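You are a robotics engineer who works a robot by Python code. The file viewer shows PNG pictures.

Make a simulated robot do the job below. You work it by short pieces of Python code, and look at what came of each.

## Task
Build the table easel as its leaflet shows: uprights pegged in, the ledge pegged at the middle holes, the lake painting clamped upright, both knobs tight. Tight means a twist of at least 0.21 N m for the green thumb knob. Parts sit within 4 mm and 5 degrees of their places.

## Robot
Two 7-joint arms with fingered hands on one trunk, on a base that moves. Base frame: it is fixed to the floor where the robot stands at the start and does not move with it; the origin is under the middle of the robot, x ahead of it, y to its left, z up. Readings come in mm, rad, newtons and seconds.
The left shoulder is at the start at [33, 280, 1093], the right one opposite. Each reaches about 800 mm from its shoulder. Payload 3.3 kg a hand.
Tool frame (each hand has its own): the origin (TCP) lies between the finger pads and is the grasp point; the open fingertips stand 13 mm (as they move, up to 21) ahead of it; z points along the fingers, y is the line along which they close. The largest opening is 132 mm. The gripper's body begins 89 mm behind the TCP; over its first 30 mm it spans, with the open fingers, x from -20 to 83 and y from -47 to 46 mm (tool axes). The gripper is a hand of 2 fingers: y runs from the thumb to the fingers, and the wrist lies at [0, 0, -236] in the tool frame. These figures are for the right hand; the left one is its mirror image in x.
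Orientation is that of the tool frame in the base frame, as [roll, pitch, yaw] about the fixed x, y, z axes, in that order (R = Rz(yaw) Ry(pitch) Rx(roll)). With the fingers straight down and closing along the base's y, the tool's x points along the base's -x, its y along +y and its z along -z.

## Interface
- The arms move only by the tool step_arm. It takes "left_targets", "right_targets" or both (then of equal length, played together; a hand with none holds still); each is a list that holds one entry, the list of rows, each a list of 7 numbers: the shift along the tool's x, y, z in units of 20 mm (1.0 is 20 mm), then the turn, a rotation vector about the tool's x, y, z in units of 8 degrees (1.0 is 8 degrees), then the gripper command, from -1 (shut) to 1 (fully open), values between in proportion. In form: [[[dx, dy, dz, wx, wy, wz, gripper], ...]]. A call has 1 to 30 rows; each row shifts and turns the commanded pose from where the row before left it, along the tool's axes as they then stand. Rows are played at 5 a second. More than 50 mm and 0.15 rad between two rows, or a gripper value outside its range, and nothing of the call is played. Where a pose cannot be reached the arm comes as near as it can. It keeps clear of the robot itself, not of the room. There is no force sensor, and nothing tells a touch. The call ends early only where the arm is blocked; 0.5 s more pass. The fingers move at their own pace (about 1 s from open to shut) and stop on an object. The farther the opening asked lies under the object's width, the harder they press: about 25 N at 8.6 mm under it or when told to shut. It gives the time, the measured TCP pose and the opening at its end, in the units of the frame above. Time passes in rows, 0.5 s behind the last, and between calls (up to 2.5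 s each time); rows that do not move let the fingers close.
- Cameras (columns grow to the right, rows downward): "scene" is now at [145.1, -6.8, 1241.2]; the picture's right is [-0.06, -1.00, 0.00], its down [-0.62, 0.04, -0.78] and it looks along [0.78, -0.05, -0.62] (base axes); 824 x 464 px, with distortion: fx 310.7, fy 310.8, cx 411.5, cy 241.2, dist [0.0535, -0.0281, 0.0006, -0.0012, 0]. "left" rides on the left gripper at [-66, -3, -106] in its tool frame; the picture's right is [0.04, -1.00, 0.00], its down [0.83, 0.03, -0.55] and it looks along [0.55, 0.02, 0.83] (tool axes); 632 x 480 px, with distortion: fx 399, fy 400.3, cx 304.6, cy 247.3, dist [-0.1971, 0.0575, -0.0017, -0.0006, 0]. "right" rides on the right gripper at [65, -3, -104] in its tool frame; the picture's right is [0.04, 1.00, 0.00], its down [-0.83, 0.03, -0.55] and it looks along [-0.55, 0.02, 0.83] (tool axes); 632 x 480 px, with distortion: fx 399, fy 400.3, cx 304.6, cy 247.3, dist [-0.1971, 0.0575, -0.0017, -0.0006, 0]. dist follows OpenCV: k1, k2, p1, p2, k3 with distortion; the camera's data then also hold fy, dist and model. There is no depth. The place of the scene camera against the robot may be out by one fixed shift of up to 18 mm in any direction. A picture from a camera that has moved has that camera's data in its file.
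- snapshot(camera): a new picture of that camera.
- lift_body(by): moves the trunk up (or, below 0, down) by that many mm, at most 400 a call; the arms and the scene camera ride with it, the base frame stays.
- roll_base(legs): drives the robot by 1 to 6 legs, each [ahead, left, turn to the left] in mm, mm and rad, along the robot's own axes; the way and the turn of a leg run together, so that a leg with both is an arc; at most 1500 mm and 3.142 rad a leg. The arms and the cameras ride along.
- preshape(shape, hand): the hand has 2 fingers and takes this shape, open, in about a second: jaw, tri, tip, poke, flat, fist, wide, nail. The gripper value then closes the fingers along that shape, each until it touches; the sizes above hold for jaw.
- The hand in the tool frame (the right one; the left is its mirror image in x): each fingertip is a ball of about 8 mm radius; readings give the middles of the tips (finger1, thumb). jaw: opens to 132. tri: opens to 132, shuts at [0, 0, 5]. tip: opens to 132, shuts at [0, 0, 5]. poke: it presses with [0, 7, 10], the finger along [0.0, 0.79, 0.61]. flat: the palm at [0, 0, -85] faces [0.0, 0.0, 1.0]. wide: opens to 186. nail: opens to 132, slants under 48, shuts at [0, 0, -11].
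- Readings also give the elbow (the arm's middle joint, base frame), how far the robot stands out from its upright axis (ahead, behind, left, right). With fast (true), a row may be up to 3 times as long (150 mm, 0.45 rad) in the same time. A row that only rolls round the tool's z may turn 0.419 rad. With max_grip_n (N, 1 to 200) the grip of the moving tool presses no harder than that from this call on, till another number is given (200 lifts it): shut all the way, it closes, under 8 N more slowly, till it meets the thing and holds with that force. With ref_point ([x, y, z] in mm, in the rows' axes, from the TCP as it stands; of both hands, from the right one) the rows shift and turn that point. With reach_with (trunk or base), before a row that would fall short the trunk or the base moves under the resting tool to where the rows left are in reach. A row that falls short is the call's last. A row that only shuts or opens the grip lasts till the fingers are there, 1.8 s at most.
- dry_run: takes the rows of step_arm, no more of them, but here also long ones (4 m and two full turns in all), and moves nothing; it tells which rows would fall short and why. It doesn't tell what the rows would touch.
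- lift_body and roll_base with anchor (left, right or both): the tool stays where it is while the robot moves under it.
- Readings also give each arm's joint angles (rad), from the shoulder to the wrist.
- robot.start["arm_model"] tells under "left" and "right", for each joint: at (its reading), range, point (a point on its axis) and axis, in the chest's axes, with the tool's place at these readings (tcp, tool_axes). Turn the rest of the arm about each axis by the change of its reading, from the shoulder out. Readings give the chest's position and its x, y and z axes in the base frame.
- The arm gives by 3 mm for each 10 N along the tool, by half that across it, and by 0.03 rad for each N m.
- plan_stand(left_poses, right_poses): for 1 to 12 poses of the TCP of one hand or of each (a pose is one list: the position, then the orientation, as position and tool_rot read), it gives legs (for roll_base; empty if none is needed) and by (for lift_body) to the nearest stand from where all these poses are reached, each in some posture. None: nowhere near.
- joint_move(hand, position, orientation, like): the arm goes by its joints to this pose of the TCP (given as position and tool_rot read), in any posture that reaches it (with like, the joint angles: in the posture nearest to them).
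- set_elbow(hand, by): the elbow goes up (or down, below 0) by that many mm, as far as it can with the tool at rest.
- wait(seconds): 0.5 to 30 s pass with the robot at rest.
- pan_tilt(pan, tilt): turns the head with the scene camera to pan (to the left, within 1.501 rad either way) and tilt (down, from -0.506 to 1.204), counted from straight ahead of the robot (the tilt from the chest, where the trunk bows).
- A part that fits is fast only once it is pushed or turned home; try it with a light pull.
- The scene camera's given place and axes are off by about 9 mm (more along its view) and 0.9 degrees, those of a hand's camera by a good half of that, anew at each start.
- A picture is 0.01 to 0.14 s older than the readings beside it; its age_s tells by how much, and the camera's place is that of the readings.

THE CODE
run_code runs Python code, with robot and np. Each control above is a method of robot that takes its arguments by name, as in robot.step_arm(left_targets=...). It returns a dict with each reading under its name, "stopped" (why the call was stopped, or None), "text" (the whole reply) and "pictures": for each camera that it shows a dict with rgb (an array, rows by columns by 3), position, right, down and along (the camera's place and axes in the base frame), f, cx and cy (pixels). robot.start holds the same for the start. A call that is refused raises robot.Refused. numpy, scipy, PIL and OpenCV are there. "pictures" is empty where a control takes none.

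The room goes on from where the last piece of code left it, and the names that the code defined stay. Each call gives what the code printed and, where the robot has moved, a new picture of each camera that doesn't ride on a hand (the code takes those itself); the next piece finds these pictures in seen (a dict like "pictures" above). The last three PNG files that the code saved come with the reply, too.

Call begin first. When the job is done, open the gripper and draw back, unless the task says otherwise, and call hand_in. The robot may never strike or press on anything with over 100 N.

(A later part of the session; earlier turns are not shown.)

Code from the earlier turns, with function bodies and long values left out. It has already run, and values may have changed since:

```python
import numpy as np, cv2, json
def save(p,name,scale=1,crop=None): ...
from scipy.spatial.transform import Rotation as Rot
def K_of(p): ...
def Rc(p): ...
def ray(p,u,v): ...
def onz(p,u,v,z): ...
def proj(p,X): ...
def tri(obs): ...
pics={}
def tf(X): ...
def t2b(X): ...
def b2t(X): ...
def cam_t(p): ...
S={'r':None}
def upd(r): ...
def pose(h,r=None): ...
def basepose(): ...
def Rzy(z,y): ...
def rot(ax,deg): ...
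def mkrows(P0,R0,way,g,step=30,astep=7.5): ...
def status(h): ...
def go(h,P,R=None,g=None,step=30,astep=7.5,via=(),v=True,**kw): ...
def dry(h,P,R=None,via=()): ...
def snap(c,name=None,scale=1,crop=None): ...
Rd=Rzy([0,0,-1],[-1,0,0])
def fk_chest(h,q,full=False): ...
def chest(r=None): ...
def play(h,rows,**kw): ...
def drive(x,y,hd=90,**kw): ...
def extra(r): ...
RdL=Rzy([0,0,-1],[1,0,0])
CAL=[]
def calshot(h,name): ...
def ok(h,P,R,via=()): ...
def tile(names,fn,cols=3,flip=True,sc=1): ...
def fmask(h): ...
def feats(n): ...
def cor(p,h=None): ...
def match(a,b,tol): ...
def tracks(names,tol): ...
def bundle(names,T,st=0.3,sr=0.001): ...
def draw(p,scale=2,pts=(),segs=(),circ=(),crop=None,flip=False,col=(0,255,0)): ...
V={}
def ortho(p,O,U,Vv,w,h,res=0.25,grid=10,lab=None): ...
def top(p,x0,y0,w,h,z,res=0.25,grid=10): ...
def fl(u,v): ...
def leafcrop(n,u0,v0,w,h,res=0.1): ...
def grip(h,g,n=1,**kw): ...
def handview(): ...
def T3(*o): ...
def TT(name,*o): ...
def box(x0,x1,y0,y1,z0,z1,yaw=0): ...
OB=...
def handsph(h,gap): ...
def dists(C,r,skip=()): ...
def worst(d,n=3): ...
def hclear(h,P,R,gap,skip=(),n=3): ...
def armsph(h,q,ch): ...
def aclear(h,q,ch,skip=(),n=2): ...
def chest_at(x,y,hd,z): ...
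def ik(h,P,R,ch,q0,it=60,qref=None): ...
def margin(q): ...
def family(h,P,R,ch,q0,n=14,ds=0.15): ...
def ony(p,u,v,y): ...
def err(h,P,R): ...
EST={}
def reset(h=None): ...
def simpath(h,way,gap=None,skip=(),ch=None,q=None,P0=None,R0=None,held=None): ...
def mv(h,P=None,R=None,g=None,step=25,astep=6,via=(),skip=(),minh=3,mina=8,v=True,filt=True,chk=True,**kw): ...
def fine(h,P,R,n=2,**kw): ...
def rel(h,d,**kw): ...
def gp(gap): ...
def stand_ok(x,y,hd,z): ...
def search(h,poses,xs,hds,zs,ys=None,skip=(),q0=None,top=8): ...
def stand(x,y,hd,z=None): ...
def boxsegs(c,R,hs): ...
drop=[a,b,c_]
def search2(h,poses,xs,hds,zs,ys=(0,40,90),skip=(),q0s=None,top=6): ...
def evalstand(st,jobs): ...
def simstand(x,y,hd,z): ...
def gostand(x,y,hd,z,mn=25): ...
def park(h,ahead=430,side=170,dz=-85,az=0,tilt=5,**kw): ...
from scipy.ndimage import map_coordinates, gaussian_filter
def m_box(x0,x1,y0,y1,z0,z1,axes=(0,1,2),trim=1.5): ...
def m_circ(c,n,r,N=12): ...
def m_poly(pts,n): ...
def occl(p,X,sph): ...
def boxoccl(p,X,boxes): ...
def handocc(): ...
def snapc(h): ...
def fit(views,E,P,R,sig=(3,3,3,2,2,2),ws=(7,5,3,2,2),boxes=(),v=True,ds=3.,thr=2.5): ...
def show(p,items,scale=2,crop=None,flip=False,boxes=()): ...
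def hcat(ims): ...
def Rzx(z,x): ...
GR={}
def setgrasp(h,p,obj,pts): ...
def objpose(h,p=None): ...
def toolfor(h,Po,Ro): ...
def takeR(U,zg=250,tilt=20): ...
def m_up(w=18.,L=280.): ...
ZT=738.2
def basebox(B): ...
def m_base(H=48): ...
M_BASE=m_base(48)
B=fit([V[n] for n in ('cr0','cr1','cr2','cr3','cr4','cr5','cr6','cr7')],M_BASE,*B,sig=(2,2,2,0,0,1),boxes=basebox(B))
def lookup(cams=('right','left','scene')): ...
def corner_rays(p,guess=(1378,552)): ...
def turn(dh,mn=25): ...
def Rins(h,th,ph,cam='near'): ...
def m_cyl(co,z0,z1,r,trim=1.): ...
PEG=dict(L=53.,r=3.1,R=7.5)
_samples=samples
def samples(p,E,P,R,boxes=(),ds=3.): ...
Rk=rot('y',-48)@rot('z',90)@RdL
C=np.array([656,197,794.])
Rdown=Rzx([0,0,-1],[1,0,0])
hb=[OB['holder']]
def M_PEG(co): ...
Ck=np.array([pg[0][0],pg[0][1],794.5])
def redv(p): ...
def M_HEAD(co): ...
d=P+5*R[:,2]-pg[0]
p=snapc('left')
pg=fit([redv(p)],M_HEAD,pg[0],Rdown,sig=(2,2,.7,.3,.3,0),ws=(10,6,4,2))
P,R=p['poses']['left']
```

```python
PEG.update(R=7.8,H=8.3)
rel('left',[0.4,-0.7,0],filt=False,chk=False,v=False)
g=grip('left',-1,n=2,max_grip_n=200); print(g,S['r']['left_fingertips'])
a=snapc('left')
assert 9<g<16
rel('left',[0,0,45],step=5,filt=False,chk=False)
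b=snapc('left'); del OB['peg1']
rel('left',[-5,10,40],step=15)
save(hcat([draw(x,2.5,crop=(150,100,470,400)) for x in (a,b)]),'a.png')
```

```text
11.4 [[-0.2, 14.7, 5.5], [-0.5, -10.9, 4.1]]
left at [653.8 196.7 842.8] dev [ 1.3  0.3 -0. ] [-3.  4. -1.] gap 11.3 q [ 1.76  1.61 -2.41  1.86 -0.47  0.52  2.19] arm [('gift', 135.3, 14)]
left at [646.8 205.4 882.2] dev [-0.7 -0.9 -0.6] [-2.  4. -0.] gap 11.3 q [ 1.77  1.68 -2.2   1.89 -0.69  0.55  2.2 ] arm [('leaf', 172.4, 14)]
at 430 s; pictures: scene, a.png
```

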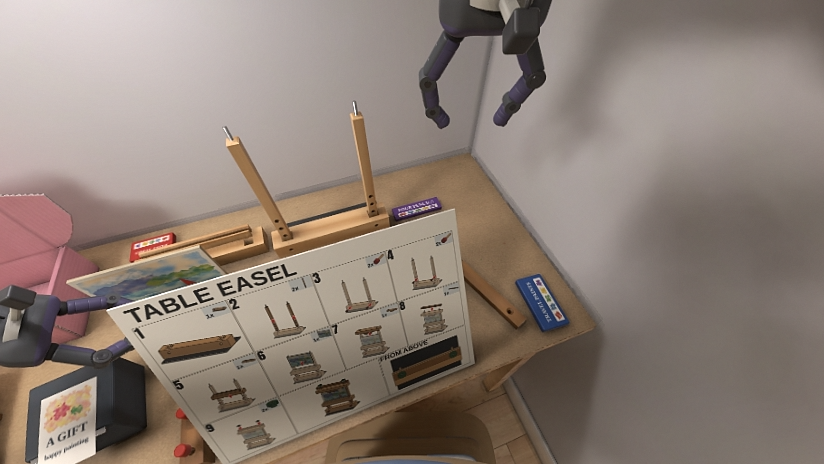

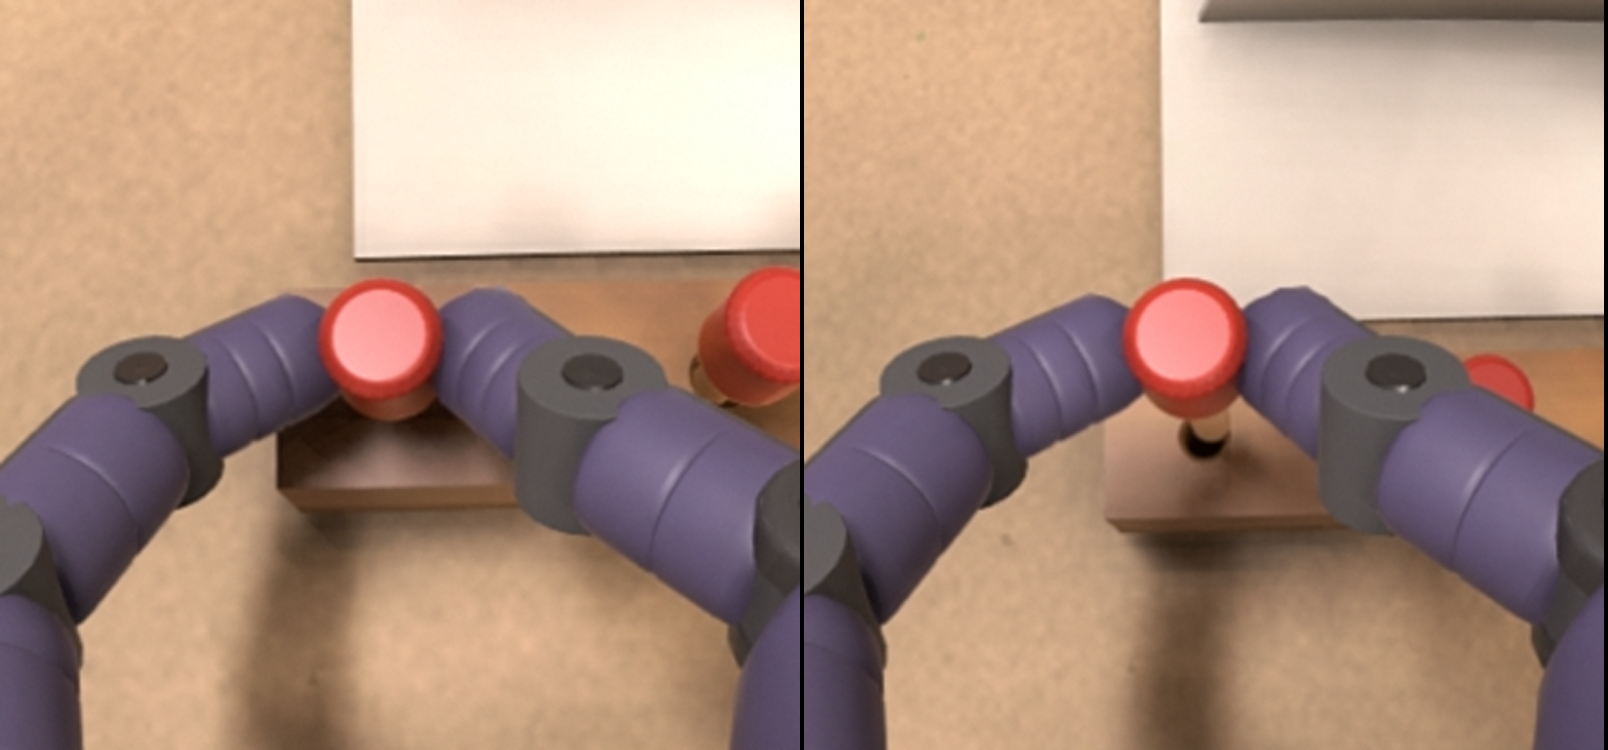

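```python
PEG_S=[[0,0,z,4] for z in (15,30,45,51)]
def pegprior(ang,p,h='left'):
    P,R=p['poses'][h]; s=1 if h=='left' else -1; a=np.radians(ang)
    return P+5*R[:,2], R@Rzx([s*np.sin(a),0,np.cos(a)],[0,1,0])
def M_SHAFT(co): return [e for e in M_PEG(co) if e[0][:,2].max()>PEG['H']+0.1]
def fitpeg(p,init,v=False):
    q=dict(p); q['occ']=np.c_[p['occ'][:,:3],p['occ'][:,3]-3]; rq=redv(q)
    u=fit([rq],M_HEAD,*init,sig=(1.5,1.5,1.5,.01,.01,.01),ws=(6,4,2),v=v)
    return u
def pegang(u,p,h='left'):
    P,R=p['poses'][h]; a=R.T@u[1][:,2]; return (R.T@(u[0]-P)-[0,0,5]).round(1), round(np.degrees(np.arctan2(abs(a[0]),a[2])),1), round(np.degrees(np.arcsin(a[1])),1)
Rpv=rot('z',60)@RdL; dirp=Rpv[:,0]
Cp=np.array([770,262,0.])
mv('left',[700,262,880],rot('y',-25)@rot('z',75)@RdL)
fine('left',Cp+[0,0,790],Rpv,n=1)
a=snapc('left')
def pivot(a0,a1,n):
    ims=[]
    for k in range(1,n+1):
        an=np.radians(a0+(a1-a0)*k/n); P=Cp-dirp*53*(np.sin(an)-np.sin(np.radians(48)))+[0,0,ZT+53*np.cos(an)+3*np.sin(an)+5]
        mv('left',P,Rpv,step=3,minh=0,filt=False); ims.append(snapc('left'))
    return ims
ims=pivot(48,62,2)
save(hcat([draw(x,3,crop=(220,170,420,370)) for x in [a]+ims]),'a.png')
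```

```text
left at [700.9 262.6 881.2] dev [0.9 0.6 1.2] [ 4. -3.  2.] gap 11.4 q [ 1.82  1.26 -2.09  1.94 -0.89  0.19  2.34] arm [('leaf', 106.3, 14)]
left at [771.  262.3 787.7] dev [ 1.   0.3 -2.3] [-2.  1. -0.] gap 11.4 q [ 1.61  0.58 -2.13  1.68 -1.03 -0.04  2.48] arm [('leaf', 43.0, 14)]
left at [774.2 260.3 777.5] dev [0.7 0.3 1.4] [-2.  1. -0.] gap 11.4 q [ 1.58  0.56 -2.13  1.65 -1.01 -0.05  2.47] arm [('leaf', 40.1, 14)]
left at [777.3 257.3 771.5] dev [ 0.9 -1.   0.8] [-1.  3. -0.] gap 11.5 q [ 1.57  0.55 -2.13  1.64 -1.   -0.06  2.48] arm [('leaf', 37.0, 14)]
at 435 s; pictures: scene, a.png
```

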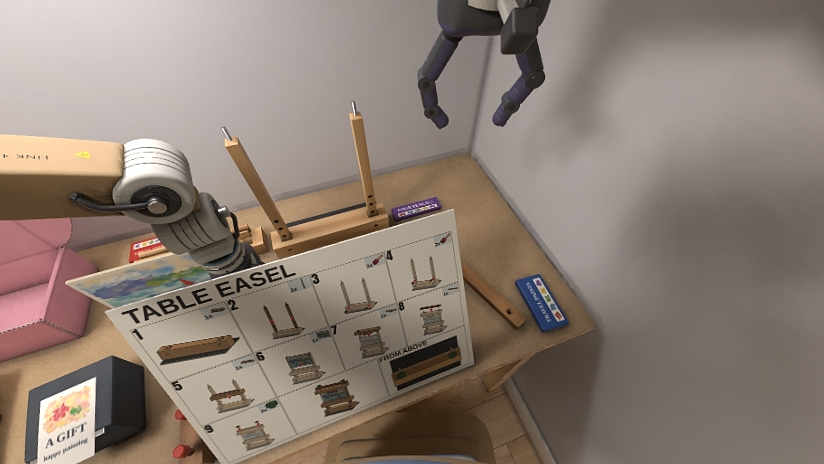

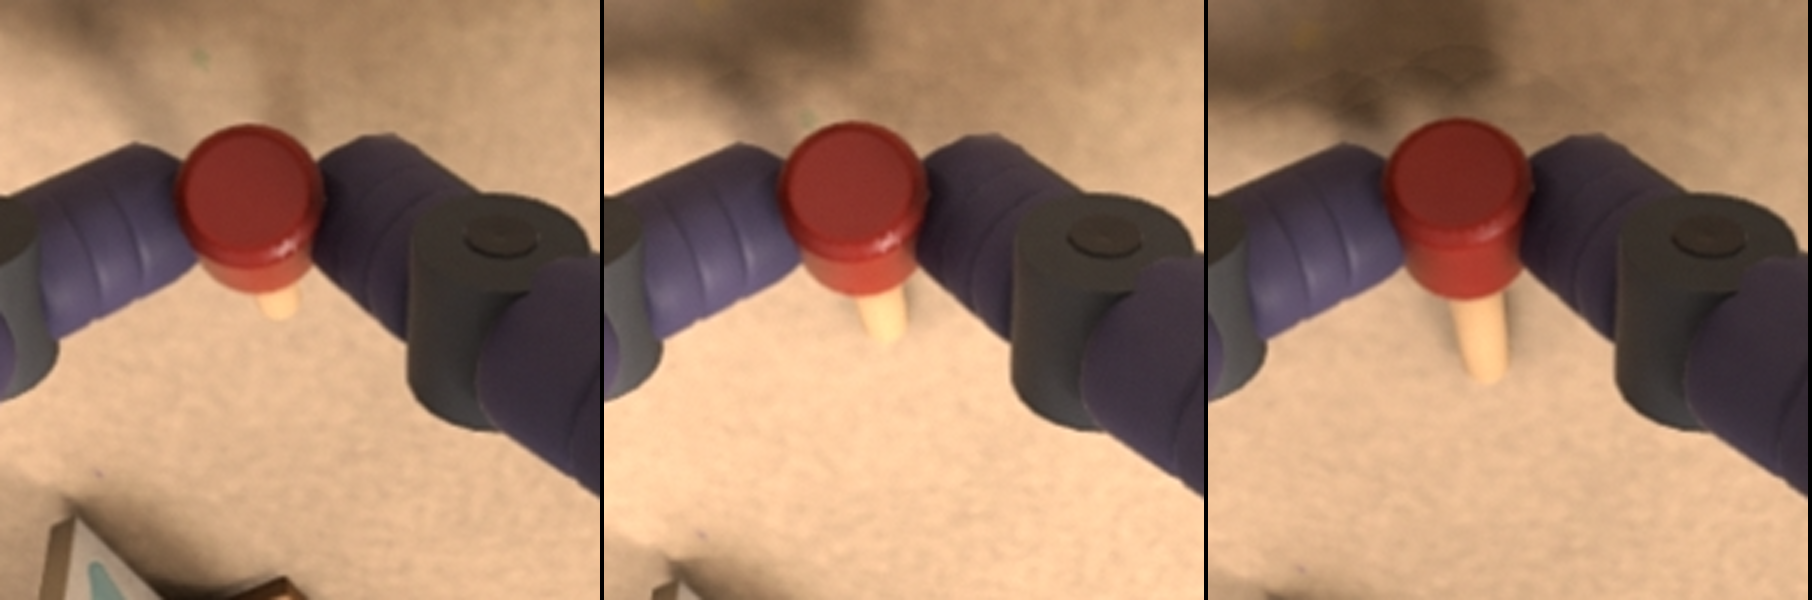

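```python
ims=pivot(62,77,2)
rel('left',[0,0,25],step=6,minh=0); b=snapc('left')
save(hcat([draw(x,3,crop=(220,170,420,420)) for x in ims+[b]]),'a.png')
```

```text
left at [780.3 257.  765.5] dev [1.4 0.1 0.9] [-1.  3. -0.] gap 11.5 q [ 1.55  0.54 -2.13  1.62 -1.   -0.07  2.48] arm [('leaf', 35.0, 14)]
left at [780.3 253.9 759. ] dev [-0.4 -2.   1. ] [-1.  3. -0.] gap 11.6 q [ 1.53  0.53 -2.13  1.61 -0.98 -0.08  2.47] arm [('leaf', 34.5, 14)]
left at [780.9 257.  783.9] dev [0.3 1.1 0.9] [-2. -2.  1.] gap 11.5 q [ 1.58  0.56 -2.1   1.67 -1.04 -0.06  2.5 ] arm [('leaf', 37.1, 14)]
at 438 s; pictures: scene, a.png
```

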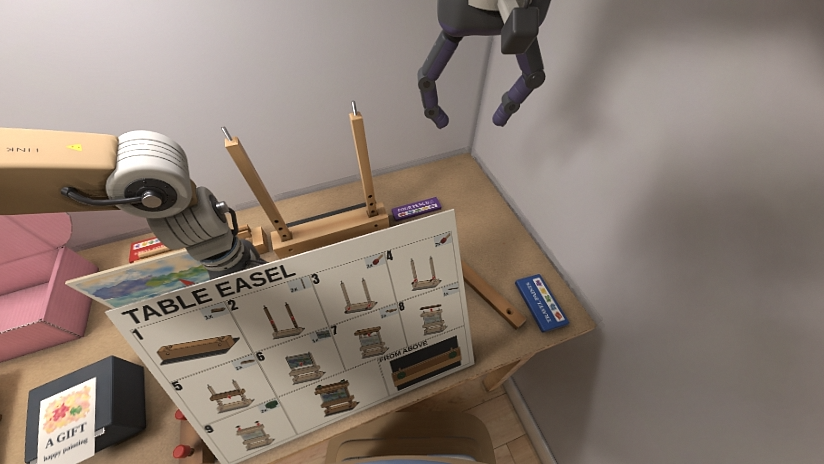

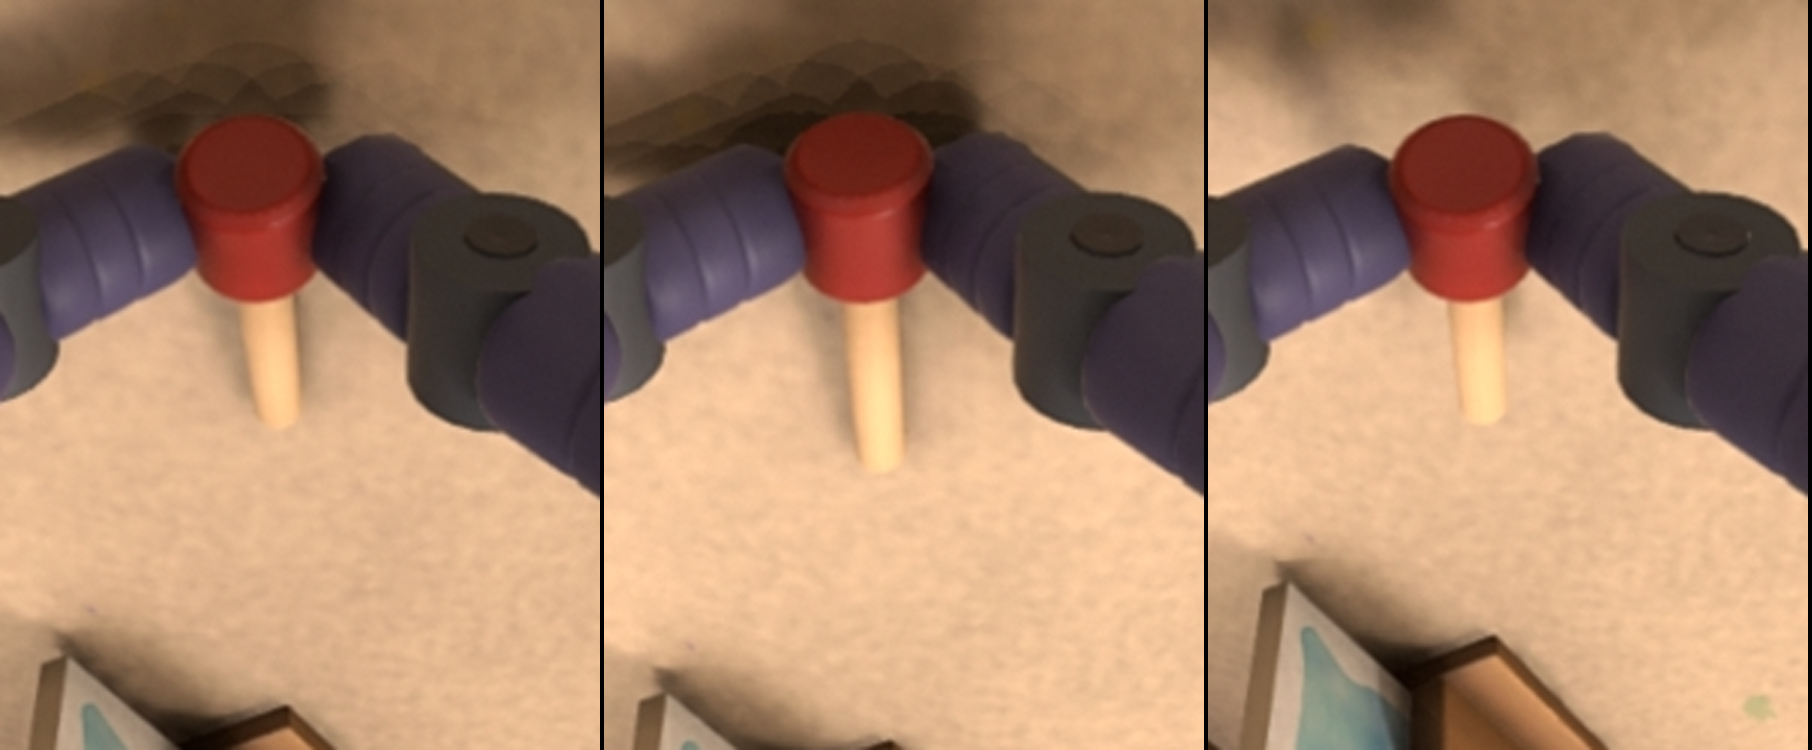

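```python
Rover=Rpv@rot('y',-11); print(Rover[:,2]@dirp)
Pe=EST['left'][0].copy(); Pe[2]=ZT+53*np.cos(np.radians(77))+3+5
mv('left',Pe+[0,0,12],Rpv,step=5,minh=0)
mv('left',Pe+dirp*1,Rover,step=2,astep=2,minh=0,filt=False); a=snapc('left')
rel('left',[0,0,30],step=6,minh=0); b=snapc('left')
def show_peg_side():
    mv('left',[770,262,1060],rot('y',-10)@rot('z',30)@RdL)
    mv('left',[800,240,1090],rot('x',10)@rot('y',-20)@RdL)
show_peg_side()
Robs=rot('y',45)@rot('z',85)@Rd
print(simpath('right',[([1050,200,1130],rot('y',20)@rot('z',45)@Rd),([900,240,1090],Robs)]),ok('right',[900,240,1090],Robs))
save(hcat([draw(x,3,crop=(220,170,420,420)) for x in [a,b]]),'a.png')
```

```text
-0.19080899537654483
left at [780.8 256.1 769.2] dev [ 0.  -0.2 -0.9] [-4. -1.  1.] gap 11.5 q [ 1.55  0.55 -2.11  1.63 -1.01 -0.07  2.48] arm [('leaf', 36.1, 14)]
left at [779.4 257.1 759.7] dev [-0.5  0.3  1.6] [ 7. -1. -1.] gap 11.6 q [ 1.52  0.67 -2.12  1.59 -0.84  0.06  2.31] arm [('leaf', 55.5, 14)]
left at [779.9 256.8 787. ] dev [ 0.  -0.  -1.1] [-1. -2. -1.] gap 11.4 q [ 1.59  0.7  -2.09  1.66 -0.91  0.09  2.34] arm [('leaf', 58.3, 14)]
left at [ 770.4  261.7 1059. ] dev [ 0.4 -0.3 -1. ] [ 2. -2. -3.] gap 11.4 q [ 2.35  0.77 -2.05  1.91 -1.27  0.54  2.  ] arm [('lamp', 122.1, 12)]
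left at [ 799.6  239.4 1091.7] dev [-0.4 -0.6  1.7] [0. 4. 4.] gap 11.0 q [ 2.47  0.9  -1.97  2.19 -1.15  0.41  1.71] arm [('lamp', 149.8, 12)]
{'hand': [('leaf', 84.4, 0), ('upL', 100.4, 9), ('upR', 104.6, 15)], 'arm': [('wallR', 101.1, 7), ('lamp', 186.3, 12)], 'err': np.float64(0.0), 'margin': np.float64(0.04), 'q': array([ 1.945, -0.185, -1.913,  0.906, -0.543,  0.96 , -0.111])} (True, 'every row is in reach\nright fingertips at the last pose, as now bent (base frame): [[1390.0, -139.0, 1087.0], [1421.0, -80.0, 1083.0]]')
at 447 s; pictures: scene, a.png
```

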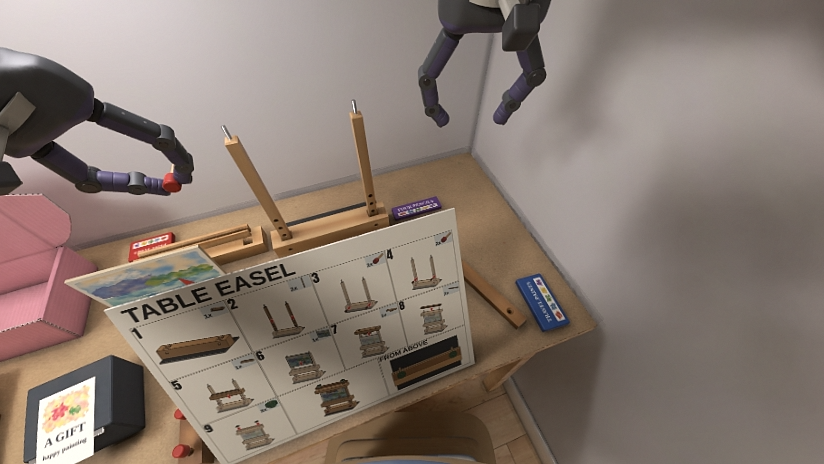

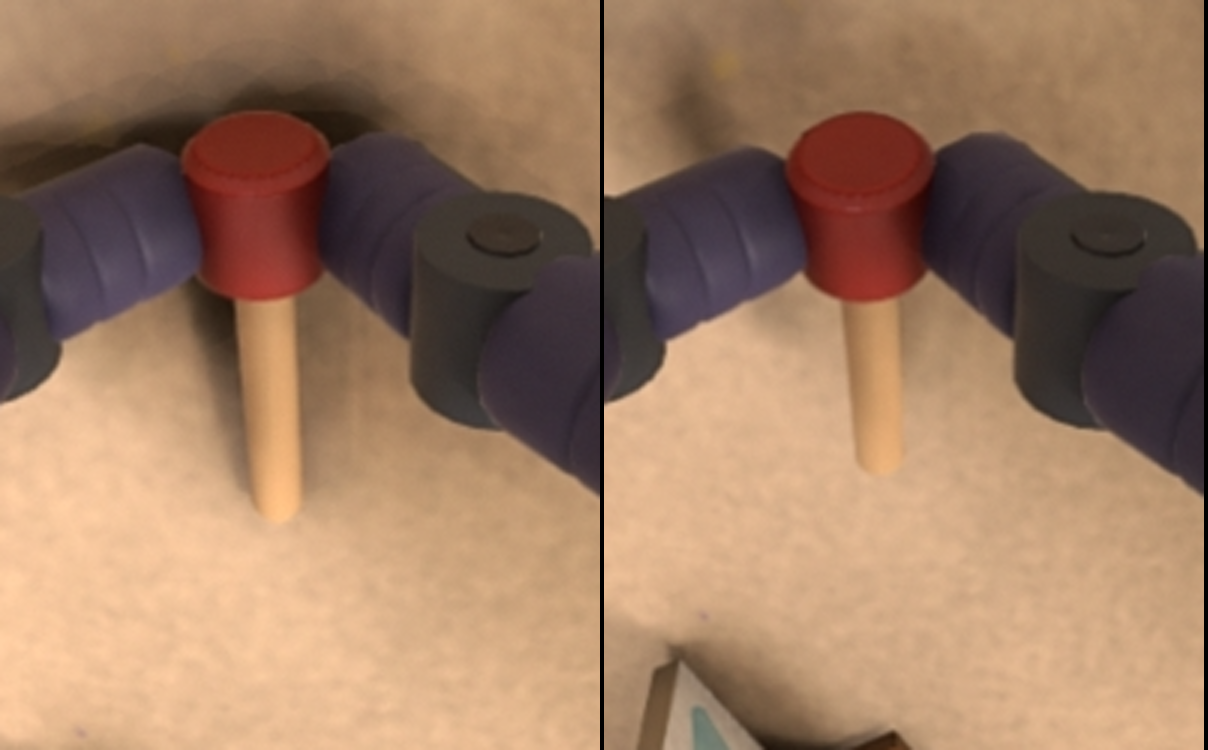

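```python
mv('right',[940,245,1110],Robs,via=[([1050,200,1130],rot('y',20)@rot('z',45)@Rd)],g=1)
pr=snapc('right'); pl=snapc('left')
u0=pegprior(77,pl); 
def nofing(p): q=dict(p); q['occ']=np.c_[p['occ'][:,:3],p['occ'][:,3]-2.5]; return q
uv=proj(pr,u0[0]+20*u0[1][:,2])[0]
save(hcat([show(nofing(pr),[(M_PEG,*u0)],5,crop=(uv[0]-90,uv[1]-70,uv[0]+90,uv[1]+70)),show(nofing(pl),[(M_PEG,*u0)],4,crop=(220,190,400,370))]),'a.png')
```

```text
right at [ 939.8  244.8 1109.3] dev [-0.2 -0.2 -0.7] [0. 1. 1.] gap 130.7 q [ 2.   -0.09 -1.98  0.96 -0.45  1.03 -0.06] arm [('wallR', 102.7, 7)]
at 451 s; pictures: scene, a.png
```

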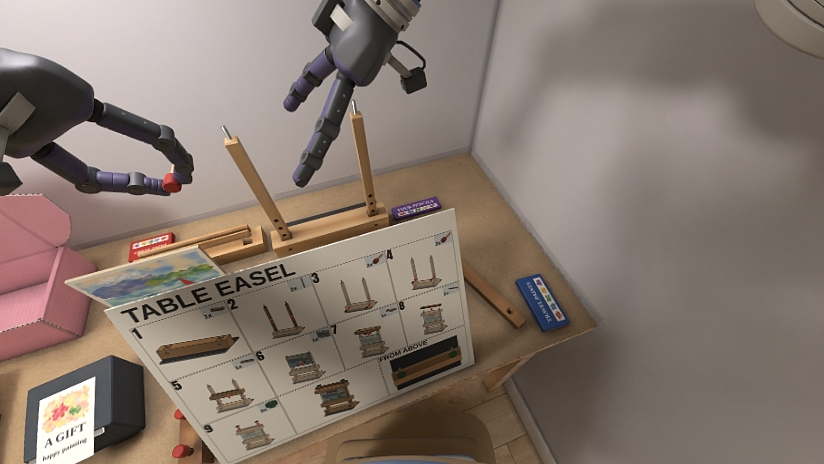

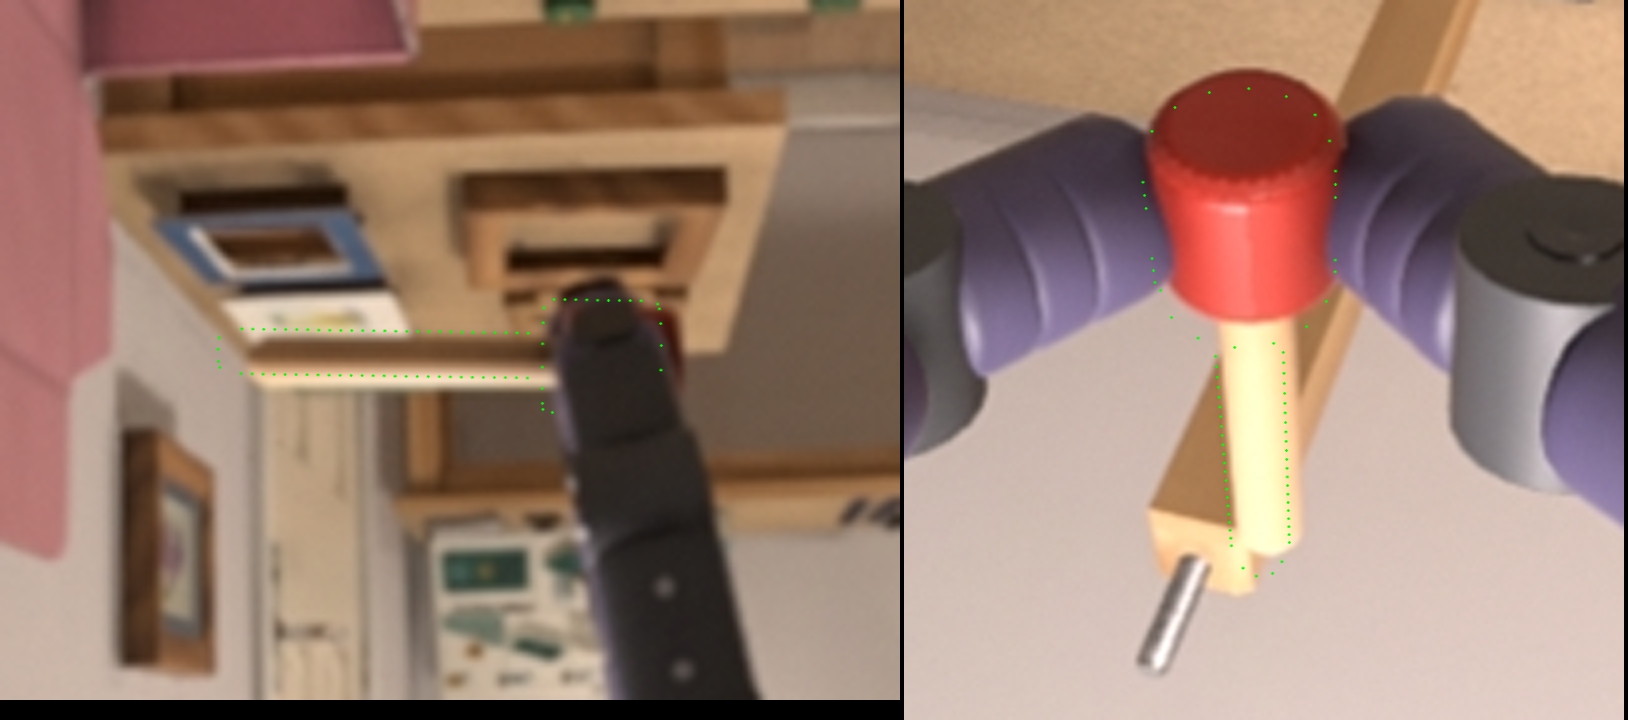

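```python
PEG.update(R=8.0,H=8.0,L=51.7,r=3.4)
def pegviews(p):
    q=nofing(p); return redv(q),q
def fitpeg(ps_,init,sig=(1.5,1.5,1.5,3,3,3),ws=(5,4,3,2),v=True):
    # head from the red channel, shaft from the plain picture
    vs=[]
    for p in ps_:
        a,b=pegviews(p); a=dict(a,only='head'); b=dict(b,only='shaft'); vs+=[a,b]
    return fit(vs,M_PEG,*init,sig=sig,ws=ws,v=v)
_s2=samples
def samples(p,E,P,R,boxes=(),ds=3.):
    X,T=_s2(p,E,P,R,boxes,ds)
    if p.get('only') and len(X):
        k=X[:,2]<PEG['H']+.01; k=k if p['only']=='head' else ~k; X,T=X[k],T[k]
    return X,T
P,R=pl['poses']['left']
ui=(u0[0]-2.3*u0[1][:,2]-1.5*R[:,2]-1.0*R[:,1],u0[1])
uL=fitpeg([pl],ui); print(pegang(uL,pl))
uR=fitpeg([pr],ui); print(pegang(uR,pl))
u=fitpeg([pl,pr],uL); print(pegang(u,pl))
save(hcat([show(nofing(pr),[(M_PEG,*u)],5,crop=(uv[0]-90,uv[1]-70,uv[0]+90,uv[1]+70)),show(nofing(pl),[(M_PEG,*u)],4,crop=(220,190,400,370)),show(nofing(pl),[(M_PEG,*uL)],4,crop=(270,190,350,370))]),'a.png')
```

```text
fit P [ 800.8   238.58 1086.43] d [ 1.02  1.04 -1.89] rot [-0.77  0.05 -0.03] n 64 med 0.12 sd [0.36 0.66 0.79 0.58 2.99 0.31]
(array([-1.5, -0.7,  0.2]), np.float64(76.3), np.float64(-0.2))
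fit P [ 800.05  236.79 1088.14] d [ 0.26 -0.75 -0.18] rot [ 0.36 -0.02  0.22] n 67 med 0.09 sd [1.33 0.29 0.33 0.55 2.99 2.08]
(array([-3. , -0.8, -1.9]), np.float64(77.4), np.float64(-0.1))
fit P [ 801.05  238.59 1085.88] d [ 0.25  0.01 -0.55] rot [ 0.34 -0.46  0.2 ] n 126 med 0.19 sd [0.13 0.18 0.2  0.4  2.85 0.26]
(array([-1.6, -0.7,  0.8]), np.float64(76.7), np.float64(-0.3))
at 451 s; pictures: a.png
```

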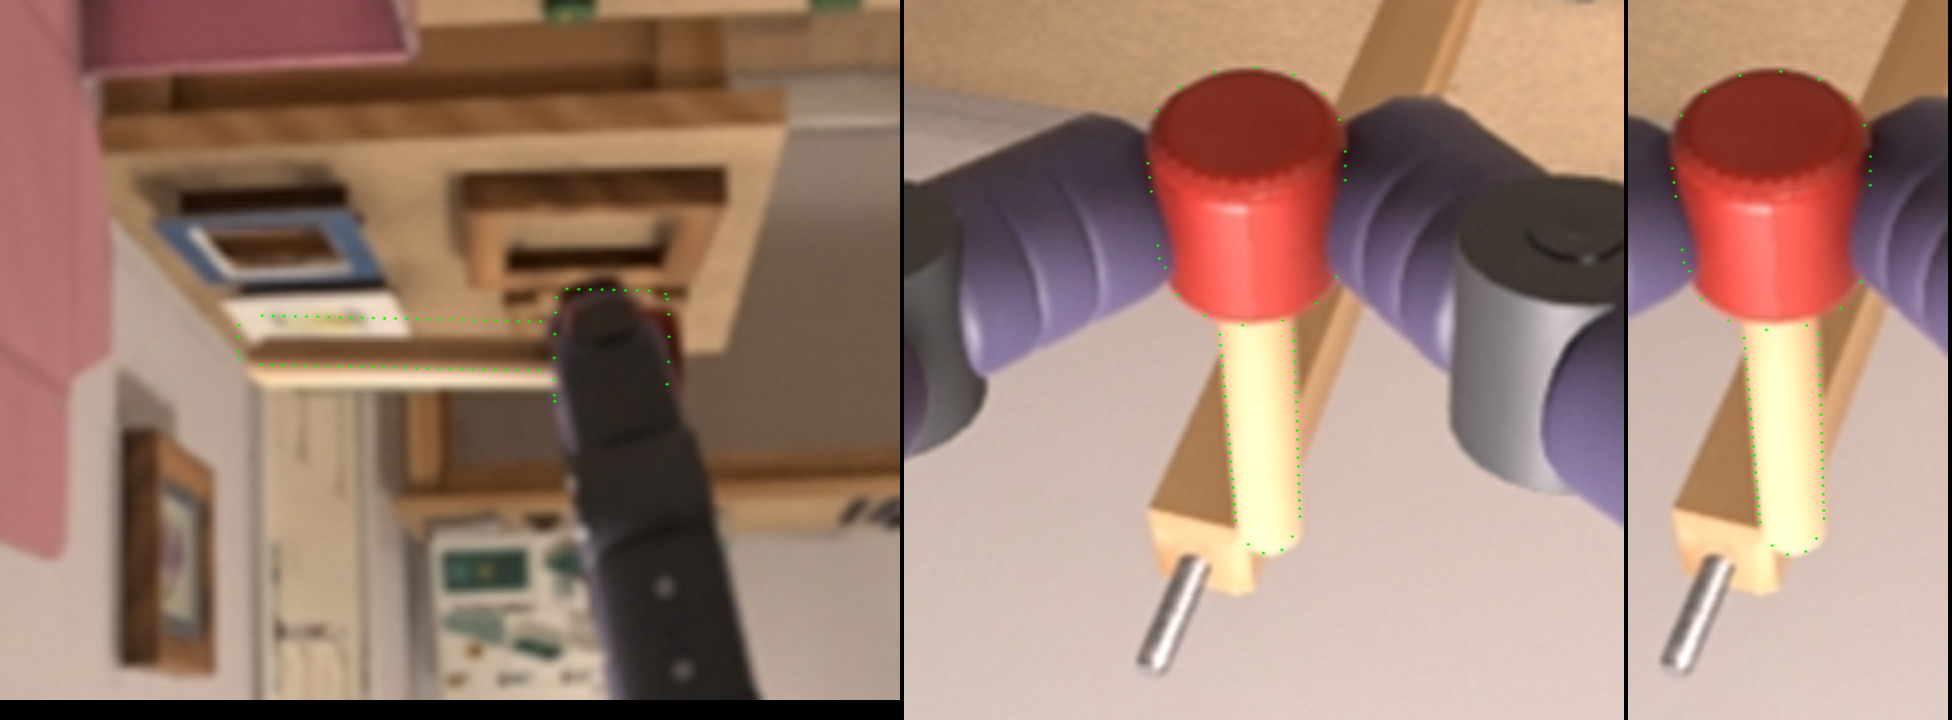

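```python
PEG.update(R=7.7,H=7.9,L=51.7,r=3.3)
uL=fitpeg([pl],uR); print(pegang(uL,pl))
setgrasp('left',pl,uL,PEG_S)
mv('right',[1120,190,1130],rot('y',10)@rot('z',20)@Rd)
def pegtool(tip,ph,h='left',ax=None):
    ax=B[1][:,1] if ax is None else ax
    a=GR[h][1][:,2]; R0=Rins(h,10,ph); v=R0@a; w=np.cross(v,ax)
    R=Rot.from_rotvec(w/np.linalg.norm(w)*np.arcsin(np.linalg.norm(w))).as_matrix()@R0
    return np.array(tip)-R@(GR[h][0]+PEG['L']*a),R
def hole(sx,mid=False): return B[0]+B[1]@([sx*95,-9,38] if mid else [sx*95,-24,-18])
Pt,Rt=pegtool(hole(-1)-15*B[1][:,1],-20); print(Pt,Rt[:,2])
mv('left',Pt+[-20,-10,170],Rt)
mv('left',Pt+[0,0,40],Rt,step=15)
fine('left',Pt,Rt,n=1,step=10)
p=snapc('left')
M_BASEH=M_BASE+m_circ([-95,-24,-18],[0,-1,0],3.9)+m_circ([95,-24,-18],[0,-1,0],3.9)
b=fit([p],M_BASEH,*B,sig=(2,2,2,.2,.2,.5),boxes=basebox(B)+[OB['upL'],OB['upR']])
u=fitpeg([p],objpose('left',p),sig=(1,1,1,2,2,2)); print(pegang(u,p))
print('tip in base',b[1].T@(u[0]+PEG['L']*u[1][:,2]-b[0]),'axis',b[1].T@u[1][:,2])
save(show(nofing(p),[(M_PEG,*u),(M_BASEH,*b)],2,boxes=basebox(B)),'a.png')
```

```text
fit P [ 800.4   237.38 1087.46] d [ 0.35  0.59 -0.68] rot [-1.22  0.07 -0.22] n 70 med 0.18 sd [0.27 0.56 0.61 0.49 2.99 0.27]
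(array([-2.5, -0.7, -1. ]), np.float64(76.2), np.float64(-0.3))
grasp [-2.5 -0.7  4. ] ball centre in part [0.7 0.4 2.7]
right at [1118.6  191.5 1129.7] dev [-1.4  1.5 -0.3] [-3. -3. -4.] gap 130.7 q [ 2.36 -0.1  -2.23  1.06 -1.15  1.13  0.5 ] arm [('wallR', 118.3, 7)]
[840.797 288.271 778.567] [ 0.336  0.235 -0.912]
left at [821.  278.  949.1] dev [ 0.2 -0.3  0.5] [-2.  4.  1.] gap 11.8 q [ 2.05  0.83 -2.11  2.15 -0.92 -0.11  1.64] arm [('leaf', 116.6, 14)]
Traceback (most recent call last):
  File "code83", line 14, in <module>
    mv('left',Pt+[0,0,40],Rt,step=15)
    ~~^^^^^^^^^^^^^^^^^^^^^^^^^^^^^^^
  File "code31", line 34, in mv
    if s['hand'][0][1]<minh or s['arm'][0][1]<mina: raise Exception('clearance '+str(s))
                                                    ^^^^^^^^^^^^^^^^^^^^^^^^^^^^^^^^^^^^
Exception: clearance {'hand': [('leaf', -2.9, 30), ('gusL', 20.9, 29), ('base', 22.8, 37)], 'arm': [('leaf', 20.5, 14), ('gusL', 64.7, 14)], 'err': np.float64(0.0), 'margin': np.float64(0.37), 'q': array([ 1.662,  0.694, -2.191,  1.874, -0.621, -0.31 ,  1.427])}
at 456 s; pictures: scene
```

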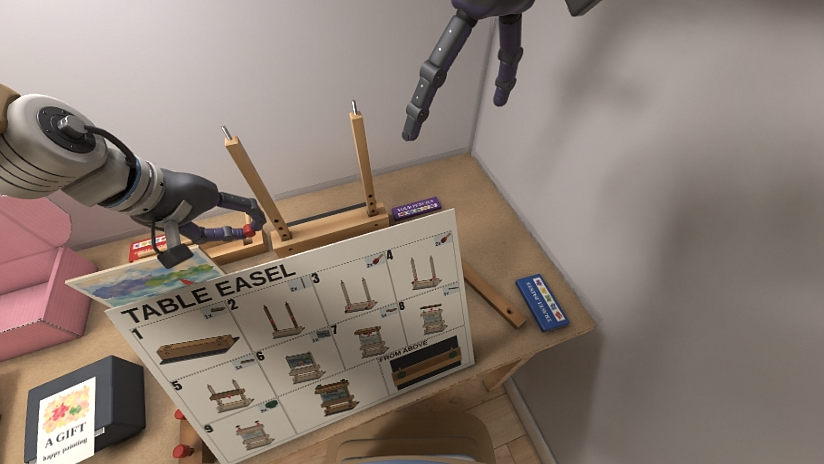

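```python
mv('left',Pt+[0,0,35],Rt,step=15,via=[(Pt+[-25,22,165],None),(Pt+[-25,22,70],None)])
fine('left',Pt,Rt,n=1,step=10)
M_BASEH=M_BASE+m_circ([-95,-24,-18],[0,-1,0],3.9)+m_circ([95,-24,-18],[0,-1,0],3.9)
def seepeg(name='a.png',full=True,crop=(200,170,440,420),extraE=None):
    p=snapc('left')
    b=fit([p],M_BASEH+(extraE or []),*B,sig=(2,2,2,.2,.2,.5),boxes=basebox(B)+([OB['upL'],OB['upR']] if not extraE else []))
    u=fitpeg([p],objpose('left',p),sig=(.7,.7,.7,2,2,2)); print(pegang(u,p))
    tip=b[1].T@(u[0]+PEG['L']*u[1][:,2]-b[0]); print('tip in base',tip.round(1),'axis',b[1].T@u[1][:,2])
    ims=[show(nofing(p),[(M_PEG,*u),(M_BASEH+(extraE or []),*b)],1.5,boxes=basebox(B))] if full else []
    save(hcat(ims+[draw(p,3,crop=crop)]),name); return p,b,u,tip
p,b,u,tip=seepeg()
```

```text
left at [842.2 288.5 814. ] dev [1.4 0.2 0.4] [ 1. -6. -0.] gap 11.8 q [ 1.62  0.73 -2.13  1.89 -0.65 -0.34  1.4 ] arm [('leaf', 16.1, 14)]
left at [841.9 289.5 777.8] dev [ 1.1  1.3 -0.8] [1. 1. 3.] gap 11.8 q [ 1.5   0.69 -2.15  1.78 -0.55 -0.36  1.32] arm [('leaf', 13.0, 14)]
fit P [937.94 370.87 794.68] d [ 0.35 -5.56  2.54] rot [-0.39  0.02  0.  ] n 219 med 0.12 sd [0.07 0.15 0.09 0.1  0.06 0.12]
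fit P [842.05 288.46 773.47] d [-0.69  0.46  0.09] rot [-2.16  0.02 -0.57] n 12 med 0.27 sd [0.27 0.54 0.46 0.68 2.   0.47]
(array([-2. , -1.3, -1.2]), np.float64(74.0), np.float64(-0.5))
tip in base [-94.6 -31.6 -23.4] axis [ 0.007  1.    -0.03 ]
at 461 s; pictures: scene, a.png
```

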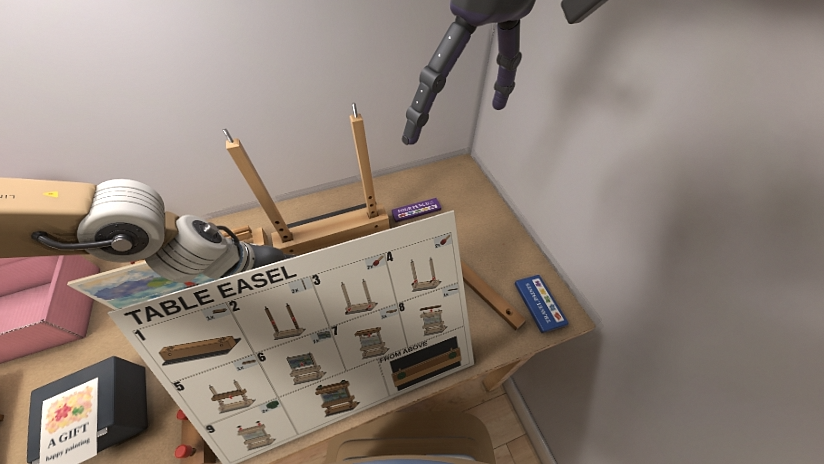

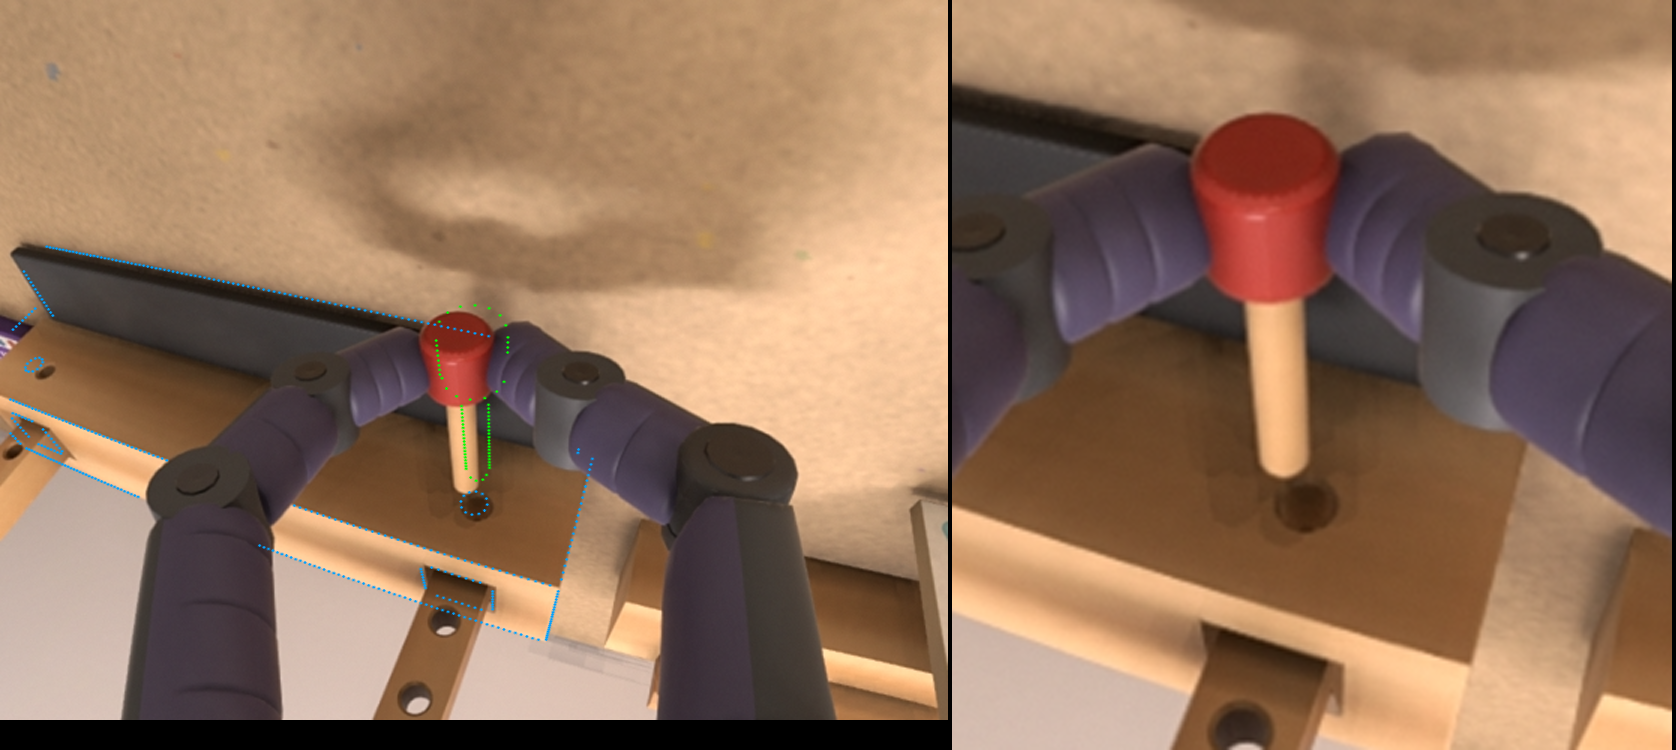

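```python
TC={}
for h,ns in (('left',[n for n in CAL if n[1]=='l']),('right',[n for n in CAL if n[1]=='r'])):
    ts=np.array([pics[n]['R'].T@(pics[n]['position']-pics[n]['P']) for n in ns]); rs=Rot.from_matrix([pics[n]['R'].T@Rc(pics[n]) for n in ns])
    TC[h]=(np.median(ts,0),Rot.from_rotvec(np.median(rs.as_rotvec(),0)).as_matrix()); print(h,TC[h][0],ts.std(0),rs.as_rotvec().std(0))
def snapc(h):
    p=snap(h); p['h']=h; p['poses']={k:pose(k) for k in ('left','right')}
    if h!='scene':
        R=Rc(p)@TC[h][1].T; P=p['position']-R@TC[h][0]; d=P-p['poses'][h][0]
        if np.linalg.norm(d)>1: print('picture pose - reading',d.round(1))
        p['P'],p['R']=P,R; p['poses'][h]=(P,R)
    L=[]
    for k in ('left','right'):
        P,R=p['poses'][k];s=handsph(k,S['r'][k+'_finger_gap'])[:24]; L.append(np.c_[s[:,:3]@R.T+P,s[:,3]])
    p['occ']=np.vstack(L); return cor(p)
p=snapc('left'); upd(robot.wait(seconds=0.5)); status('left'); print(EST['left'][0]); p=snapc('left')
def m_base(H=45.3,T=8.,W=24,hz=-18,L=125):
    E=m_box(-L,L,-W,W,-H,0)
    E=[e for e in E if not (e[0][:,2]<-H+1).all()]+[(np.array([[-118,-W,-H],[118,-W,-H]],float),[np.array([0,-1.,0])])]
    for sx in (-95,95): E+=m_poly([[sx-11.4,-11.4,0],[sx+11.4,-11.4,0],[sx+11.4,11.4,0],[sx-11.4,11.4,0]],[0,0,1])+m_circ([sx,-W,hz],[0,-1,0],4.8)
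    return E+m_box(-120,120,-62,78,-H-T,-H,axes=(0,1))
def basebox(B): return [(B[0]+B[1]@[0,0,-22.5],B[1],np.array([125,24,22.5]))]
for H,T in ((45.3,8),(47.3,6),(48.3,5)):
    for hz in (-17,-19):
        print(H,T,hz,end=' '); b=fit([p],m_base(H,T,hz=hz),[937.6,376.3,791.6],B[1],sig=(2,2,2,.2,.2,.5),boxes=basebox(B)+[OB['upL'],OB['upR']],ws=(4,3,2,2))
M_=m_base(); b=fit([p],M_,[937.6,376.3,791.6],B[1],sig=(2,2,2,.2,.2,.5),boxes=basebox(B)+[OB['upL'],OB['upR']],ws=(4,3,2,2))
save(show(nofing(p),[(M_PEG,*objpose('left',p)),(M_,*b)],3,boxes=basebox(B),crop=(0,140,480,480)),'a.png')
```

```text
left [ -67.298   -2.528 -104.865] [0.769 0.837 0.819] [0.002 0.002 0.001]
right [  64.874   -2.695 -103.178] [0.427 0.881 0.878] [0.001 0.001 0.001]
picture pose - reading [-0.1  0.8  1.8]
left P [841.7 289.5 777.7] z [ 0.334  0.237 -0.912] y [ 0.94  -0.013  0.341] gap 11.8 q [1.499, 0.686, -2.147, 1.778, -0.55, -0.36, 1.318] elb [ 572.  203. 1175.]
[841.218 288.757 778.273]
picture pose - reading [-0.1  0.7  1.7]
45.3 8 -17 fit P [938.06 378.86 791.69] d [0.46 2.56 0.09] rot [0.21 0.01 0.11] n 224 med 0.15 sd [0.09 0.18 0.13 0.12 0.08 0.12]
45.3 8 -19 fit P [938.06 378.86 791.69] d [0.46 2.56 0.09] rot [0.21 0.01 0.11] n 224 med 0.15 sd [0.09 0.18 0.13 0.12 0.08 0.12]
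47.3 6 -17 fit P [938.05 378.94 791.6 ] d [0.45 2.64 0.  ] rot [0.39 0.08 0.19] n 258 med 0.13 sd [0.09 0.16 0.09 0.1  0.07 0.13]
47.3 6 -19 fit P [938.05 378.94 791.6 ] d [0.45 2.64 0.  ] rot [0.39 0.08 0.19] n 257 med 0.13 sd [0.09 0.16 0.09 0.1  0.07 0.13]
48.3 5 -17 fit P [938.05 378.77 791.65] d [0.45 2.47 0.05] rot [0.35 0.07 0.14] n 271 med 0.16 sd [0.09 0.17 0.1  0.11 0.07 0.13]
48.3 5 -19 fit P [938.05 378.76 791.66] d [0.45 2.46 0.06] rot [0.35 0.06 0.14] n 270 med 0.16 sd [0.09 0.17 0.1  0.11 0.07 0.13]
fit P [938.06 378.86 791.69] d [0.46 2.56 0.09] rot [0.21 0.01 0.11] n 224 med 0.15 sd [0.09 0.18 0.13 0.12 0.08 0.12]
at 462 s; pictures: scene, a.png
```

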